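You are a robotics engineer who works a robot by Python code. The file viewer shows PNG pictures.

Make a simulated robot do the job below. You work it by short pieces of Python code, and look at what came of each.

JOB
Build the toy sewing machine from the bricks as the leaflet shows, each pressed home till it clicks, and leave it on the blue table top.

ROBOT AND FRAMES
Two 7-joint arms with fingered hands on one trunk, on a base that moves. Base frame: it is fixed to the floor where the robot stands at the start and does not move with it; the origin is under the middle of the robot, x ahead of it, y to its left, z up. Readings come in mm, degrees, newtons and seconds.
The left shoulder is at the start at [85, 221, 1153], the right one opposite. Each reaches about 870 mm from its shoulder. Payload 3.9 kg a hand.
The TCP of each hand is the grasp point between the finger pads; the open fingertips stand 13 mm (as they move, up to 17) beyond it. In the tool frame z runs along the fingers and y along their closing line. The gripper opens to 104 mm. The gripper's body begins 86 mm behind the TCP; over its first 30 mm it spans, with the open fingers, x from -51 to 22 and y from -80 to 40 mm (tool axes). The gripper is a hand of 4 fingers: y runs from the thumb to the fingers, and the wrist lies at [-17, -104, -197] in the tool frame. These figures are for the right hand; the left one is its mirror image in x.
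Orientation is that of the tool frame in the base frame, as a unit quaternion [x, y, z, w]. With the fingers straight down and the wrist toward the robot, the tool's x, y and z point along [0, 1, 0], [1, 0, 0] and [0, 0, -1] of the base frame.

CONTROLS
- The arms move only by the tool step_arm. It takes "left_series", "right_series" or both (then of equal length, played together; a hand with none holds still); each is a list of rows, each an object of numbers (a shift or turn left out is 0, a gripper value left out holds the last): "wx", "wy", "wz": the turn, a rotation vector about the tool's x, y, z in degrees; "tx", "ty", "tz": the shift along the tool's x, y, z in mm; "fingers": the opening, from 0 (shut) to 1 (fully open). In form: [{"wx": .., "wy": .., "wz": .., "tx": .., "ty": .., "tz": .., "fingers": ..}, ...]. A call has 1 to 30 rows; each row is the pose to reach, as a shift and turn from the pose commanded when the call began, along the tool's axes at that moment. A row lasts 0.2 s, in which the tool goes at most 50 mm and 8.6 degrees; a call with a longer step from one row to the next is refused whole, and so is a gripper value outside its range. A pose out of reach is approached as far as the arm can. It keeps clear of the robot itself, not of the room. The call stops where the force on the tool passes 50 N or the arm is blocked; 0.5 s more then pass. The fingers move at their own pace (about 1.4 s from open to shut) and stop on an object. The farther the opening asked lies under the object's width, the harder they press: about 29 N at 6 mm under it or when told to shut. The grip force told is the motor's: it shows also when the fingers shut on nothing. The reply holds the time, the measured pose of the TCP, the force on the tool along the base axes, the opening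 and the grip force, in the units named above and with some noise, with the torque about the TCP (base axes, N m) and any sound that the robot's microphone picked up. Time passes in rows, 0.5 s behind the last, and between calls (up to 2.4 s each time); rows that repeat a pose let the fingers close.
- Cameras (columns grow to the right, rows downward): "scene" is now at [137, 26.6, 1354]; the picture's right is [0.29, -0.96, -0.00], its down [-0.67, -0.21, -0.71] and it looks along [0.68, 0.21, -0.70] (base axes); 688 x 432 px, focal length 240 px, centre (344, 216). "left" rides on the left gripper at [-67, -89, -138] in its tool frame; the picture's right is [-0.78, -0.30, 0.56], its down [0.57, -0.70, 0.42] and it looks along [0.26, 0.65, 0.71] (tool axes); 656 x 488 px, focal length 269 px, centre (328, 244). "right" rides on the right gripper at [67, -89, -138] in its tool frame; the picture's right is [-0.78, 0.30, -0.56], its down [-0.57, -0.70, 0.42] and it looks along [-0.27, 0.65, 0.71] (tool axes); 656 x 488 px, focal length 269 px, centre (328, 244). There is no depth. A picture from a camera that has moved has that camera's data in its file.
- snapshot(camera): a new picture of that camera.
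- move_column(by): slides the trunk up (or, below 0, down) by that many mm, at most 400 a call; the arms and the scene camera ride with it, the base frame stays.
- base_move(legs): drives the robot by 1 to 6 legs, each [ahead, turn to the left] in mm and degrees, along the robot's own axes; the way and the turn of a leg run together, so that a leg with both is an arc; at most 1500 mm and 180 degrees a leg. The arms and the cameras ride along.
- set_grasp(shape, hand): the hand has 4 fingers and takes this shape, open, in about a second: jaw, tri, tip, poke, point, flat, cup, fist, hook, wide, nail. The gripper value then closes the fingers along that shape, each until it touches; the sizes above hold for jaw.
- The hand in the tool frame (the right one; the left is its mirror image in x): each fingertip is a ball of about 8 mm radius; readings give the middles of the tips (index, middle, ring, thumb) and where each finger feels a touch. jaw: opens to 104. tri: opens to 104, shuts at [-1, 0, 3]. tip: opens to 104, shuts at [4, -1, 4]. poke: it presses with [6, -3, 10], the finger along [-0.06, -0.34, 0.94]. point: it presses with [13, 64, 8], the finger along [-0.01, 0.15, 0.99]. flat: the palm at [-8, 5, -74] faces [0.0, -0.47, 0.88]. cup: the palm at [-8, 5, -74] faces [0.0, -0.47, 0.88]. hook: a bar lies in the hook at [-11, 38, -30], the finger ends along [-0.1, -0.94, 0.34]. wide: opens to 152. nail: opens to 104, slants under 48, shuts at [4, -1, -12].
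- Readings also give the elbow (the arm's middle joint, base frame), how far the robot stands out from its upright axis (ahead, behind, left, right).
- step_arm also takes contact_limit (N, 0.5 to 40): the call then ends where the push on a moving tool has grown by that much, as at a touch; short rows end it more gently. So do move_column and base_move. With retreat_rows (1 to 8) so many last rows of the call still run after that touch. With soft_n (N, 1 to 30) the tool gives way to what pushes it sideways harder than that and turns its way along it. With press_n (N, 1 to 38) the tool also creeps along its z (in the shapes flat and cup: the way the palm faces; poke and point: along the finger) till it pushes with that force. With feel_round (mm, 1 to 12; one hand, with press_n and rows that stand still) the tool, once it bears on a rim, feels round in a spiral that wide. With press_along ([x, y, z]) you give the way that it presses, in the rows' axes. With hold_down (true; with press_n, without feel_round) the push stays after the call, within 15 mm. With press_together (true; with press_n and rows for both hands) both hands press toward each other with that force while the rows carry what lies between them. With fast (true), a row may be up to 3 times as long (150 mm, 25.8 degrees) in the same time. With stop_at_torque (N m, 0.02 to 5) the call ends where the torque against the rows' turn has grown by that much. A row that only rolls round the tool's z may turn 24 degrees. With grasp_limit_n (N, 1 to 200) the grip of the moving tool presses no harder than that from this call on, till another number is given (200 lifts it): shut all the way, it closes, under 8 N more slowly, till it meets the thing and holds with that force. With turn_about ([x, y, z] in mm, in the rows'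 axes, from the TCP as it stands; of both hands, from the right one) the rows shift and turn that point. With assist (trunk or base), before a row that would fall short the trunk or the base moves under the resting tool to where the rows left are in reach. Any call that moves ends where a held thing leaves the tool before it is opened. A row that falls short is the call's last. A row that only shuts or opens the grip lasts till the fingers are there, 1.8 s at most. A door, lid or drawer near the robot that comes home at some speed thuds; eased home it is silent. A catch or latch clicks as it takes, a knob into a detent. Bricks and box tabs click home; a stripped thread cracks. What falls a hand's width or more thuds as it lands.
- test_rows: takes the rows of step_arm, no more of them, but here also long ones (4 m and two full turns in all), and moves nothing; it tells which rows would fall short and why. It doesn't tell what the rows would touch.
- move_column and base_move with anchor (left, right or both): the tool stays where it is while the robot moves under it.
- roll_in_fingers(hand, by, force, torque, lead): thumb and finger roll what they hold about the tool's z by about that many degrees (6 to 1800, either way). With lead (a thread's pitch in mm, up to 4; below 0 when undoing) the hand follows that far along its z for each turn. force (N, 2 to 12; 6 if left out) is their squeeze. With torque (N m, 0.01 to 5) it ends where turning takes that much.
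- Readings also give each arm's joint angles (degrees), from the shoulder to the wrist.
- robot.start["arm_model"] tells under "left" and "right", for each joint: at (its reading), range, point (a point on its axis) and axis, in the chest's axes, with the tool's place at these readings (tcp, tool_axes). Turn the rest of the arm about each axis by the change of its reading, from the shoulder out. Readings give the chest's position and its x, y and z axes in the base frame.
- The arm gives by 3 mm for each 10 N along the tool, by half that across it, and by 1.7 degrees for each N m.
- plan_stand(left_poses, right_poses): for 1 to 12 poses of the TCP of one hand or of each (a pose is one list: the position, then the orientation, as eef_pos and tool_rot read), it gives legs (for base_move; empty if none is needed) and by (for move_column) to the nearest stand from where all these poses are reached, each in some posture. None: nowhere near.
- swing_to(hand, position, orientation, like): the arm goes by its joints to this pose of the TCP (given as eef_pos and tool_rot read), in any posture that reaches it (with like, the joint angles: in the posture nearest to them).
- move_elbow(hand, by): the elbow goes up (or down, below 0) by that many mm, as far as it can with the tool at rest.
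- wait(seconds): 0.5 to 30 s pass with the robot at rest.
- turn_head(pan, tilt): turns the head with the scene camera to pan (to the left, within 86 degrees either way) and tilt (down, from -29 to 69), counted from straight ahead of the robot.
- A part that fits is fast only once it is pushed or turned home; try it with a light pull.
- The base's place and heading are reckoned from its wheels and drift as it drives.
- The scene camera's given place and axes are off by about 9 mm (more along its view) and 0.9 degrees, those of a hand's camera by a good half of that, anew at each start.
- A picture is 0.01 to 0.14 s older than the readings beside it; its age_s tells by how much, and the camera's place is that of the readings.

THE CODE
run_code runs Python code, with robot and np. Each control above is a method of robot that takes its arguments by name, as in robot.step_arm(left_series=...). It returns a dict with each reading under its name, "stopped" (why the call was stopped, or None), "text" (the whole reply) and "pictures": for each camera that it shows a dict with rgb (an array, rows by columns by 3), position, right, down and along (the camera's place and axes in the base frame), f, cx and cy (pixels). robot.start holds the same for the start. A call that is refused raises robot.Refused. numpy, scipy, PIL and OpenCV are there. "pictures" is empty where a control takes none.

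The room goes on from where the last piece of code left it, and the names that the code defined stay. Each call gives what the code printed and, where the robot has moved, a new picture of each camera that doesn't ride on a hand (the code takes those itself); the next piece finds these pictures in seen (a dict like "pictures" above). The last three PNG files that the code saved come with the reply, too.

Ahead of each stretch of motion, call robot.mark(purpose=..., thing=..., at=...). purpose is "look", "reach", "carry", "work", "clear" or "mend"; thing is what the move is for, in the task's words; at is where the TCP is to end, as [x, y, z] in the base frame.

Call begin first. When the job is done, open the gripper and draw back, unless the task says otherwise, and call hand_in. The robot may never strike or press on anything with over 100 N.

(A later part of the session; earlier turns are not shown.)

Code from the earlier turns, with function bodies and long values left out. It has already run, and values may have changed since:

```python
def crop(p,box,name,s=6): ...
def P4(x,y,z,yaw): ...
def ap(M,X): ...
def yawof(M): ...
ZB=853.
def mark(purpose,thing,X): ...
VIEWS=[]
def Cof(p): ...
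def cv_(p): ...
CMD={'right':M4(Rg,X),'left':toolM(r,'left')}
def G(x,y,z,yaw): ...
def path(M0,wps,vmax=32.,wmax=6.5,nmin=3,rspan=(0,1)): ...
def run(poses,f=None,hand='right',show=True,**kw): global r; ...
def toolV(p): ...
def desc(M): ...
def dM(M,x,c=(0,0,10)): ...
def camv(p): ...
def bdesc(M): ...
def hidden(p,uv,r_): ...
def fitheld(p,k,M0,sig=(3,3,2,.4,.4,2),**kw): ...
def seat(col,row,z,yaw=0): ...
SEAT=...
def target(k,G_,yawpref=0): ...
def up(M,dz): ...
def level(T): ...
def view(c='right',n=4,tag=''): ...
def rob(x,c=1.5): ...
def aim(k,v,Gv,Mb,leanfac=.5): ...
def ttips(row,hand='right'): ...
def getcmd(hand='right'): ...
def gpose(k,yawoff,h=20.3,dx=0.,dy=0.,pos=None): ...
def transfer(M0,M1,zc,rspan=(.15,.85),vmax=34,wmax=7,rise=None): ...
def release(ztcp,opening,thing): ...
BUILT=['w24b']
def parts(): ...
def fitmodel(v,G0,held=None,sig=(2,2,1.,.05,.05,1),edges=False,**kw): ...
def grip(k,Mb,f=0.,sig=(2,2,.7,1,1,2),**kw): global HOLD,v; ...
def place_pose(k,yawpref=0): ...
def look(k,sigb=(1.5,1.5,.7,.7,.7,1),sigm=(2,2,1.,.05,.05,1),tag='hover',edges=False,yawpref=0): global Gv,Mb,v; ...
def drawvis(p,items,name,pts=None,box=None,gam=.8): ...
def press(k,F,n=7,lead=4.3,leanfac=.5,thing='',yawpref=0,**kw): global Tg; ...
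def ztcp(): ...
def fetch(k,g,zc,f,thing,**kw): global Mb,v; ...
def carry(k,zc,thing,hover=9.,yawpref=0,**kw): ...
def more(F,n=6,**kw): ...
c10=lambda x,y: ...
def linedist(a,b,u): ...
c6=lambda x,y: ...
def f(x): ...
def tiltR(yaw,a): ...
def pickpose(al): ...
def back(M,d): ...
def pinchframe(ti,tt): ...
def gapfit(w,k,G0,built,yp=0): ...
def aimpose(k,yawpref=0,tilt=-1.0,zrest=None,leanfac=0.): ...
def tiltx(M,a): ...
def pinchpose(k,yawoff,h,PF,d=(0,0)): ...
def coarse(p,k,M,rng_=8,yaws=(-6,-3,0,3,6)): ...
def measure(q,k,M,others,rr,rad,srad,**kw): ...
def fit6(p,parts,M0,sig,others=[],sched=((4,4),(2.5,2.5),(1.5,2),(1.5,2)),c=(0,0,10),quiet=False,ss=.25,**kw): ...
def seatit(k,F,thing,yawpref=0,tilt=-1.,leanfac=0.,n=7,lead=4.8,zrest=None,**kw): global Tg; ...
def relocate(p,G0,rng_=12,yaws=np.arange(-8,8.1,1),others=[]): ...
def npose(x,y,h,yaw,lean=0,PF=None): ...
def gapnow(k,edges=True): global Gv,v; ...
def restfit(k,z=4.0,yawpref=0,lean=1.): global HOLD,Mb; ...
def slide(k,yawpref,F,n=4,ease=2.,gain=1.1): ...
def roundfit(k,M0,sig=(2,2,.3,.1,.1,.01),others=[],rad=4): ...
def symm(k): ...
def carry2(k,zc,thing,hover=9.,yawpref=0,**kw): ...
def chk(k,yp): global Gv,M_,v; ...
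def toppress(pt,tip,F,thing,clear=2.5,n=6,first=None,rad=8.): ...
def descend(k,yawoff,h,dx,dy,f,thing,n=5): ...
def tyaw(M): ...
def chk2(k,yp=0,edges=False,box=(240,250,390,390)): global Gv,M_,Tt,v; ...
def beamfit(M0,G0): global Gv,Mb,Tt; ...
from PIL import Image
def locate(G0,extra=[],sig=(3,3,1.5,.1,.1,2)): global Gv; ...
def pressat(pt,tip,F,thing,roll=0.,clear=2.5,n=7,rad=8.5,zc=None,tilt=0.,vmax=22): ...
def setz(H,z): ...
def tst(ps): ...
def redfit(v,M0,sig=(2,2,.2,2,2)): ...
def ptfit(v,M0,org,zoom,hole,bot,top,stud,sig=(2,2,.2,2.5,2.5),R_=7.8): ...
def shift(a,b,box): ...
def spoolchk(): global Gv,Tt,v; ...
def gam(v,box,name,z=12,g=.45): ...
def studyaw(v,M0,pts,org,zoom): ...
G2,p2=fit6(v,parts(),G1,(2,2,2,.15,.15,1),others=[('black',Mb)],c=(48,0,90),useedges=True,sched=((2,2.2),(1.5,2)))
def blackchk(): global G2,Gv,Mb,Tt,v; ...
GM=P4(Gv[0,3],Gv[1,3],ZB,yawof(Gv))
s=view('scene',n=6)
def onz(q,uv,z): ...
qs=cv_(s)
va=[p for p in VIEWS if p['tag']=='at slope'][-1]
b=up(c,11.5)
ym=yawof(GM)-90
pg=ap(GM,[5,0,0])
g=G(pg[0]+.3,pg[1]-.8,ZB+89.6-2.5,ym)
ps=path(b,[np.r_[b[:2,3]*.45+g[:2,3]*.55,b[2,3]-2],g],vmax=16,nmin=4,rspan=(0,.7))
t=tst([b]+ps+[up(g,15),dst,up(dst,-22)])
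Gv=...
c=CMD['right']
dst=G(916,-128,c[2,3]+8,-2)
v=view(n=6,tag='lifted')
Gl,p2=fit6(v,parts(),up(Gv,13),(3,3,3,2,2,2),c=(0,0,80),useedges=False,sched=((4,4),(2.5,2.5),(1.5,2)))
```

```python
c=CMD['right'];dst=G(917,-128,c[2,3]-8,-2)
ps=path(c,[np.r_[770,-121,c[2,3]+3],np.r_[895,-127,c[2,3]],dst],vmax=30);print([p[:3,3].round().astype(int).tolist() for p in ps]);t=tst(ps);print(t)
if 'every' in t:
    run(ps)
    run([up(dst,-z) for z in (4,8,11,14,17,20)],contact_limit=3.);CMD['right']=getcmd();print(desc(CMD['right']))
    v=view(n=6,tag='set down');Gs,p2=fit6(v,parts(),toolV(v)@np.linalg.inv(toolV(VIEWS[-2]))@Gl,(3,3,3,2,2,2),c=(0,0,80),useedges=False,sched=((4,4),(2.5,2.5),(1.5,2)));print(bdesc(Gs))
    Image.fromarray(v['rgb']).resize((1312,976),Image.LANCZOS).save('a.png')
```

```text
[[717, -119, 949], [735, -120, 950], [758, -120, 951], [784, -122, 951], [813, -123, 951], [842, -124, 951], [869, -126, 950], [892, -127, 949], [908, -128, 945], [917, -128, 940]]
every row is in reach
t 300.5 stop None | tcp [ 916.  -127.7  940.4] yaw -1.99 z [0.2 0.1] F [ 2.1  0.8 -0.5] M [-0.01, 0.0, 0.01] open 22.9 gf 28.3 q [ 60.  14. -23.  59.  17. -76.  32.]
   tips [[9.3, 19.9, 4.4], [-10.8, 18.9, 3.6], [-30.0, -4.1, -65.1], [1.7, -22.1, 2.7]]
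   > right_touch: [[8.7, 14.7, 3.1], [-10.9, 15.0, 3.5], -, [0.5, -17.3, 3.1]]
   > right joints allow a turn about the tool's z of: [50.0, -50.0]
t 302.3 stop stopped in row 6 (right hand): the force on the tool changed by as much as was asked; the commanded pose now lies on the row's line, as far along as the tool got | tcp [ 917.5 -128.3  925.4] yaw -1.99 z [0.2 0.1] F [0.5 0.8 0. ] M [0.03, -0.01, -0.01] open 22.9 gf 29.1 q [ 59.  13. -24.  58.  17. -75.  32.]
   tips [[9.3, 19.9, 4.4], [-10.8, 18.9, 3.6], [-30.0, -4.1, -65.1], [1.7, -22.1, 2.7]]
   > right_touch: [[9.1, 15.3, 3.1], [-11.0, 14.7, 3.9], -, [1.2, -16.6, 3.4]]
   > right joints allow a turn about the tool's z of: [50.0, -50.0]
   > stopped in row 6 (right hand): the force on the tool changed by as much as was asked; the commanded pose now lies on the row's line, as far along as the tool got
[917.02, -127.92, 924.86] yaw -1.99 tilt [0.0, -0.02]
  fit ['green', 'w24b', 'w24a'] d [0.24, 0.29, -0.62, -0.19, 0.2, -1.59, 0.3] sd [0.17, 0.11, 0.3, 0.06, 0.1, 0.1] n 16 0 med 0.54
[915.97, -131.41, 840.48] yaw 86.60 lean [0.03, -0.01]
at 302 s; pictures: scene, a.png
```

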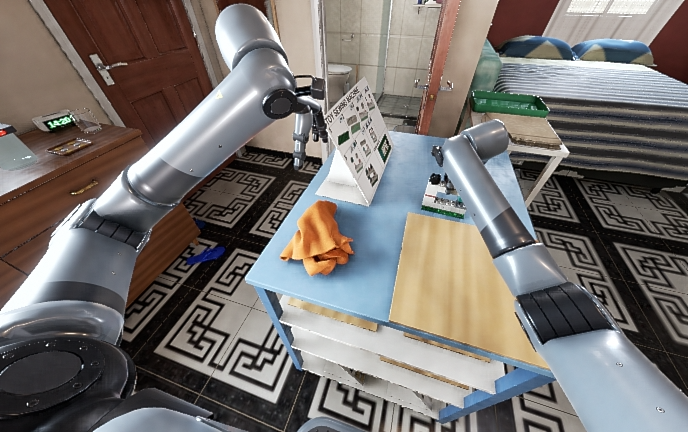

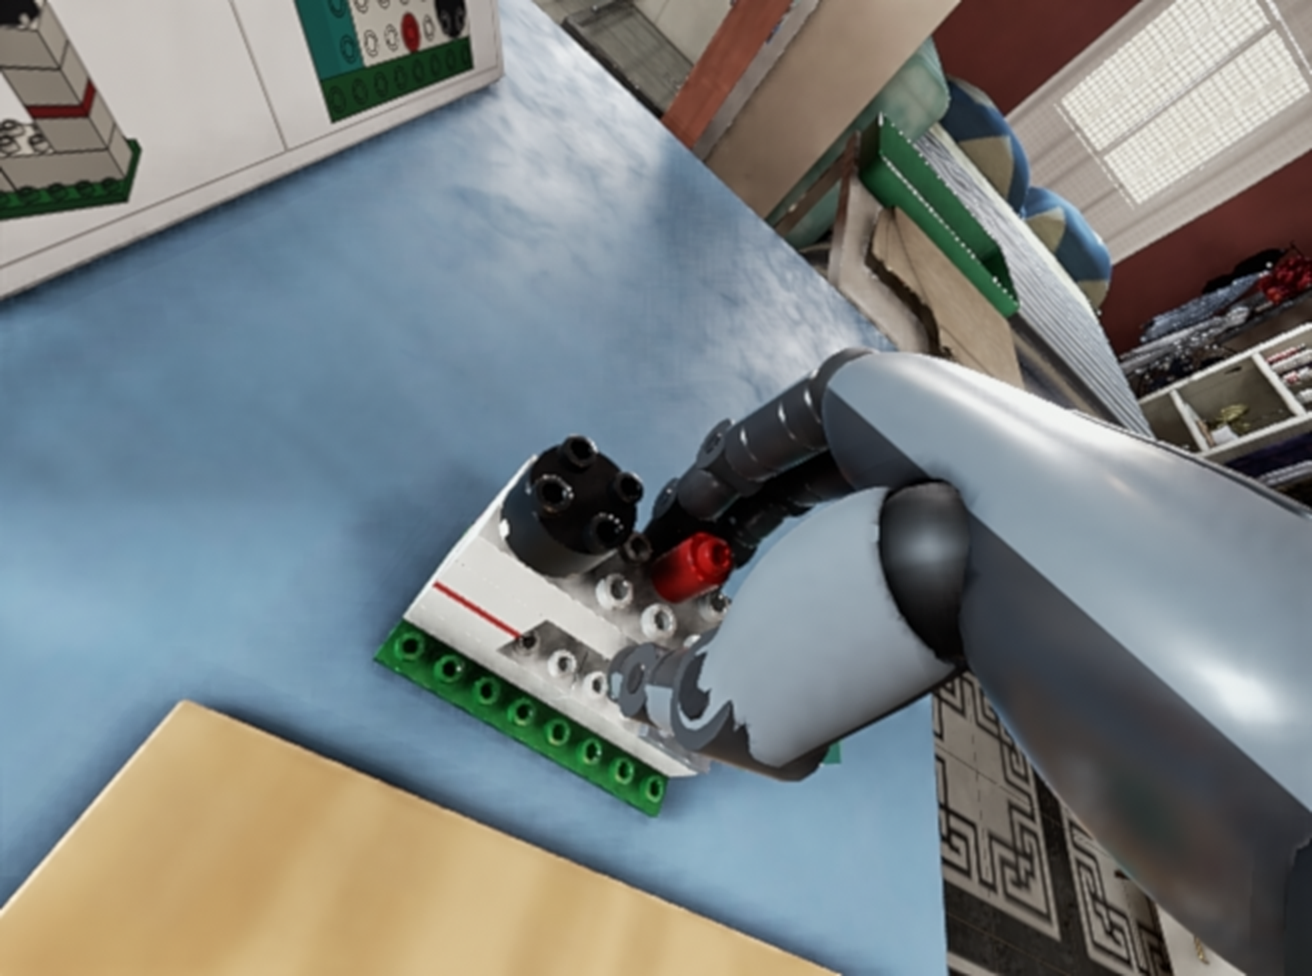

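```python
c=CMD['right'];end=G(770,-215,1030,0);mark('clear','toy sewing machine',end[:3,3]);p0=c[:3,3]
ps=path(c,[np.r_[p0[:2],960],np.r_[p0[:2]-[6,2],990],np.r_[850,-165,1020],end],vmax=34,rspan=(.4,1));print([p[:3,3].round().astype(int).tolist() for p in ps]);t=tst(ps);print(t)
if 'every' in t:
    run([c],.5,show=False);run(ps,[.55,.6]+[1.]*(len(ps)-2))
    v=view(n=8,tag='final');Image.fromarray(v['rgb']).resize((1312,976),Image.LANCZOS).save('a.png')
    s=view('scene',n=8);crop(s,(400,155,500,245),'b.png',10)
```

```text
[[917, -128, 934], [917, -128, 951], [916, -128, 975], [907, -132, 995], [886, -144, 1009], [858, -160, 1018], [834, -175, 1023], [812, -188, 1027], [793, -200, 1029], [778, -210, 1030], [770, -215, 1030]]
every row is in reach
t 306.3 stop None | tcp [ 769.9 -214.1 1028.2] yaw -0.11 z [-0.  -0.2] F [ 0.1  0.3 -0.1] M [-0.01, 0.0, 0.02] open 101.5 gf 0.1 q [  42.   22.  -10.  107.   20. -106.   26.]
   tips [[12.2, 59.2, 3.3], [-11.0, 60.6, 4.7], [-29.3, -7.6, -53.8], [-0.6, -59.8, 1.2]]
   > right joints allow a turn about the tool's z of: [30.0, -130.0]
at 306 s; pictures: scene, a.png, b.png
```

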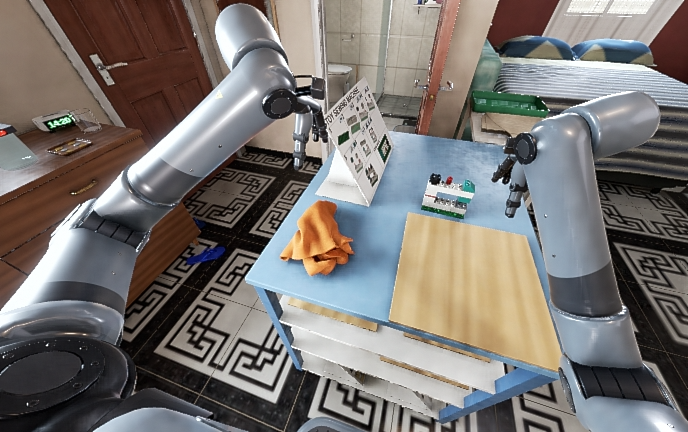

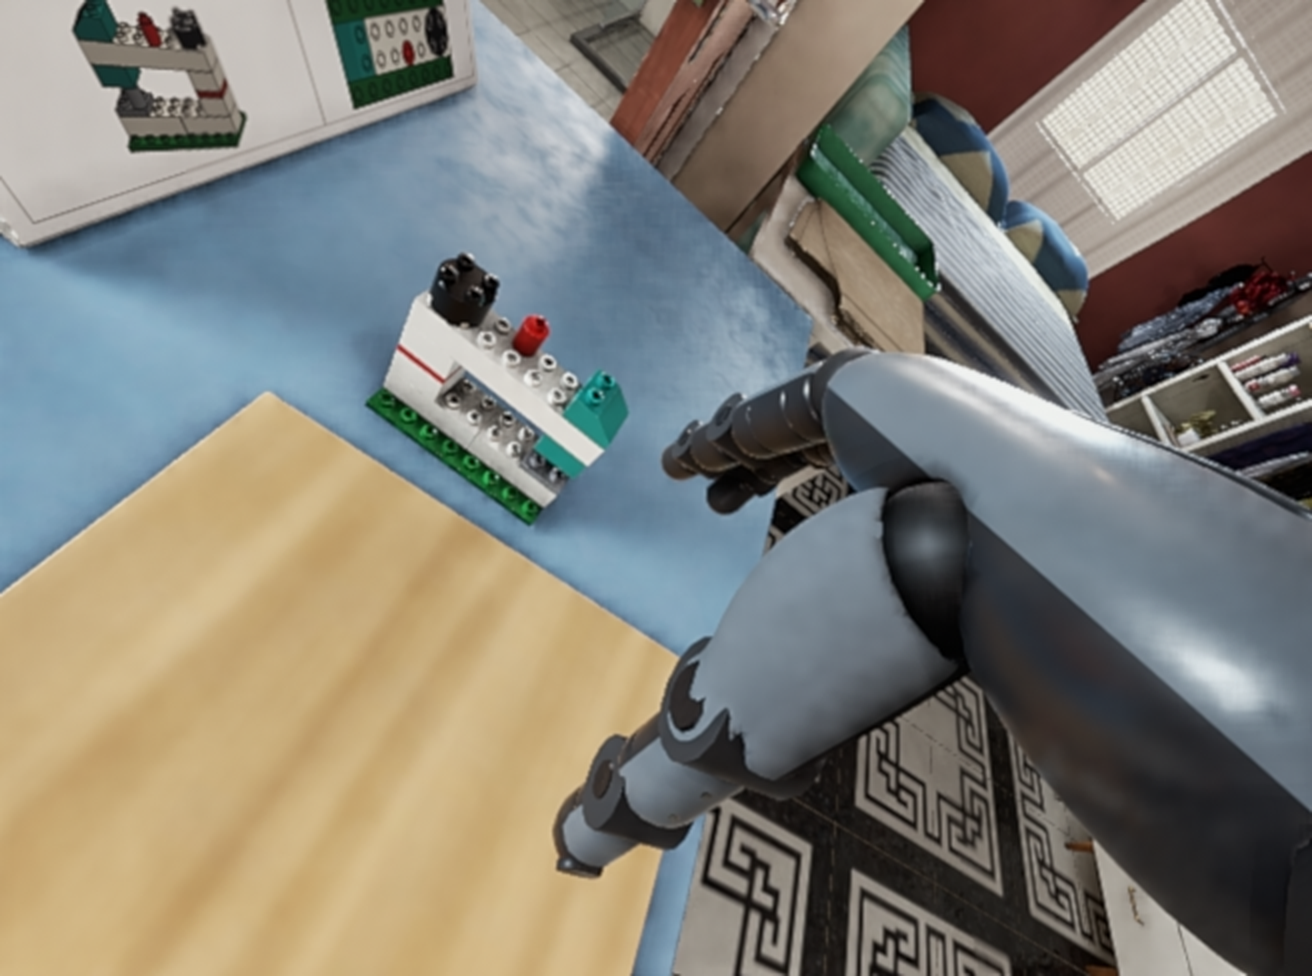

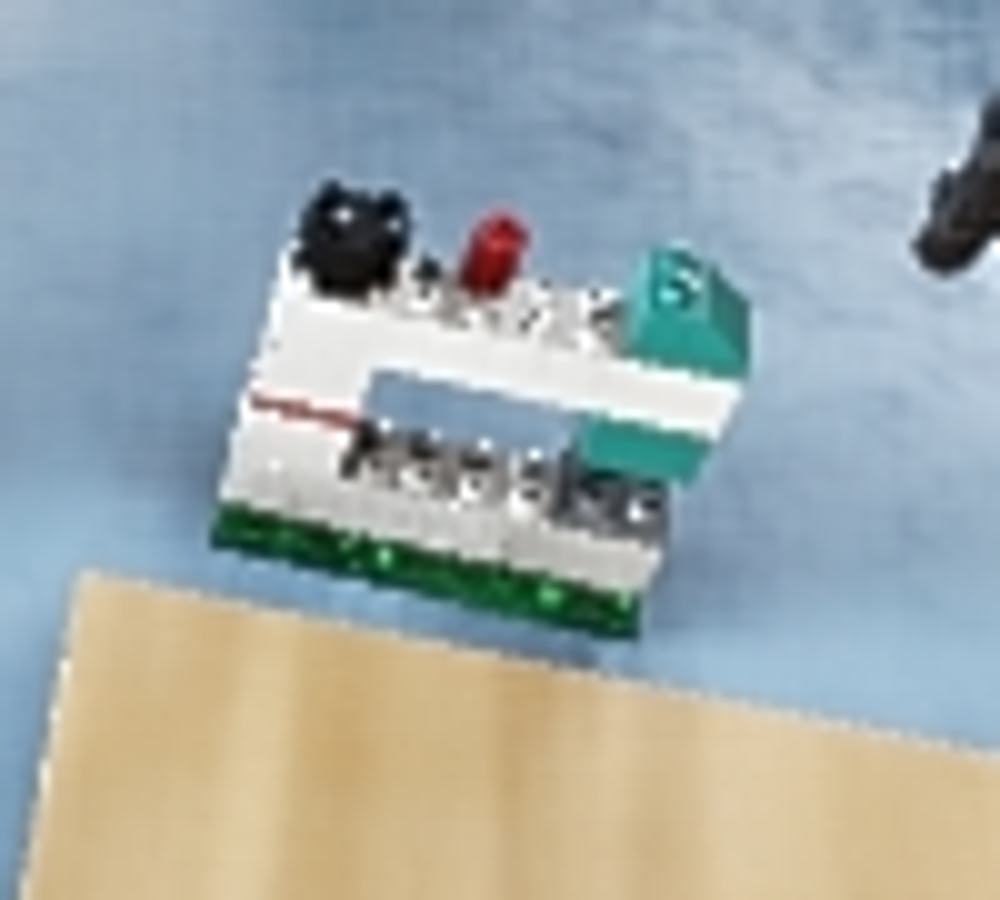

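```python
Gf,p2=fit6(v,parts(),Gs,(3,3,2,1,1,2),c=(0,0,50),useedges=False,sched=((4,4),(2.5,2.5),(1.5,2)));print(bdesc(Gf),BUILT)
drawvis(v,[(a,Gf@m) for a,m in parts()],'a.png',box=(175,115,325,270));crop(v,(0,0,250,130),'b.png',5)
```

```text
fit ['green', 'w24b', 'w24a'] d [1.14, 0.12, -3.14, 0.13, -0.1, 0.27, 0.3] sd [0.37, 0.08, 0.46, 0.1, 0.16, 0.19] n 30 0 med 0.51
[917.2, -131.17, 837.34] yaw 86.87 lean [-0.07, -0.14] ['w24b', 'w24a', 'w22a', 'greyp', 'redp', 'needle', 'w22b', 'teal', 'w28', 'slope', 'spool', 'black']
at 306 s; pictures: a.png, b.png
```

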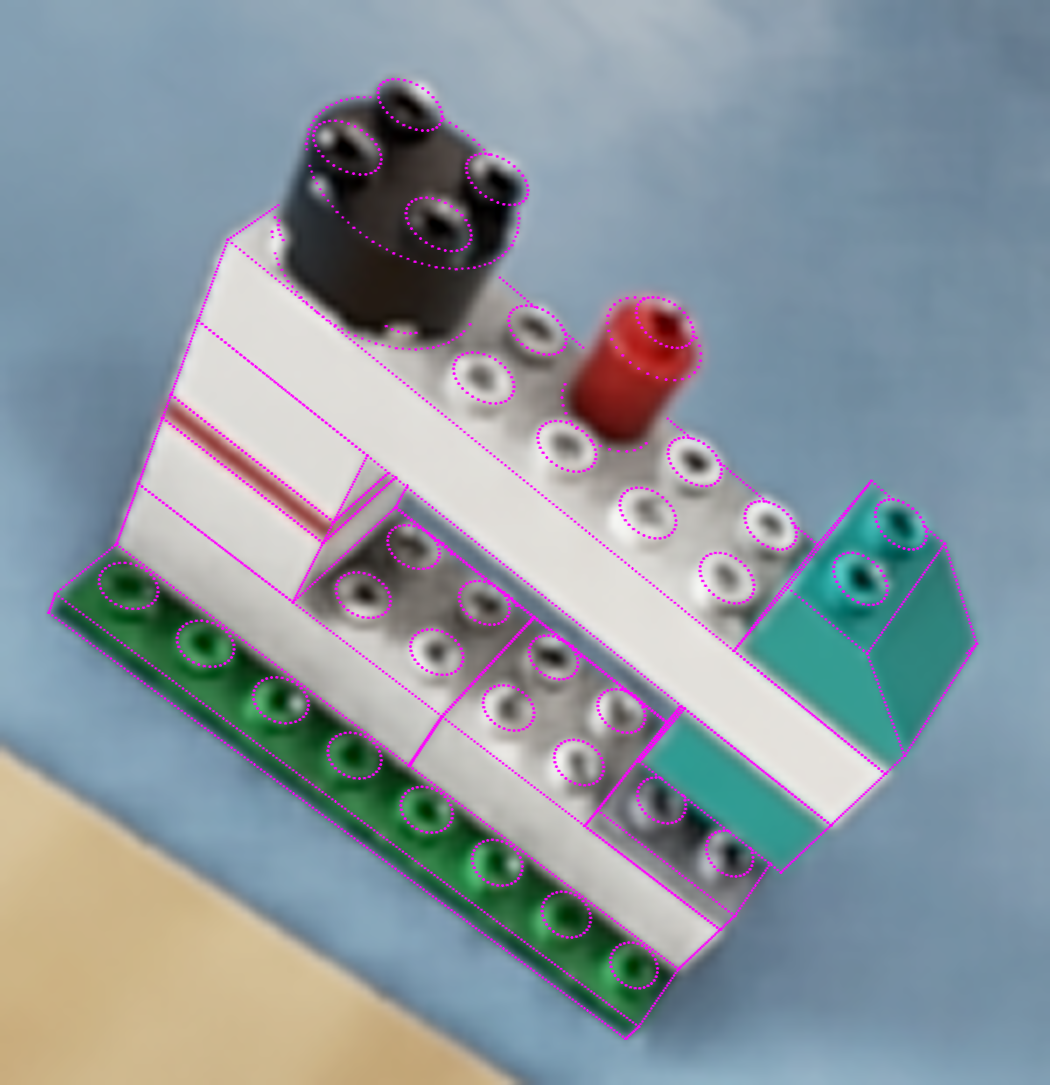

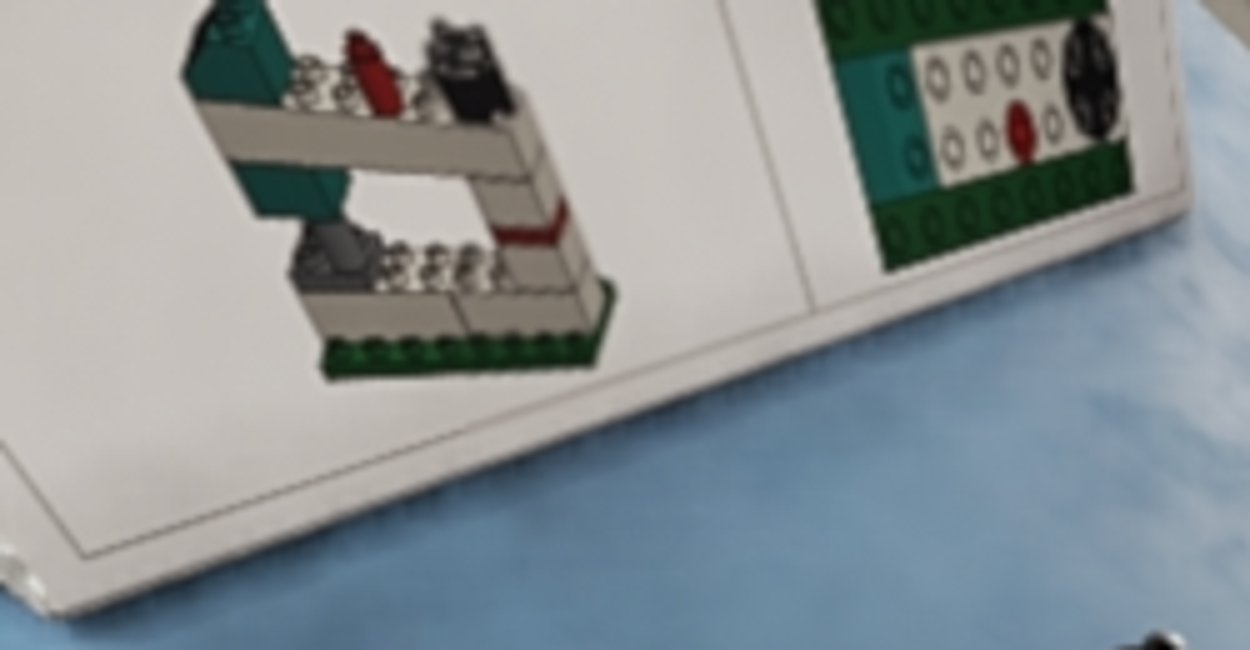

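Request:
hand_in()

```text
Handed in.
```

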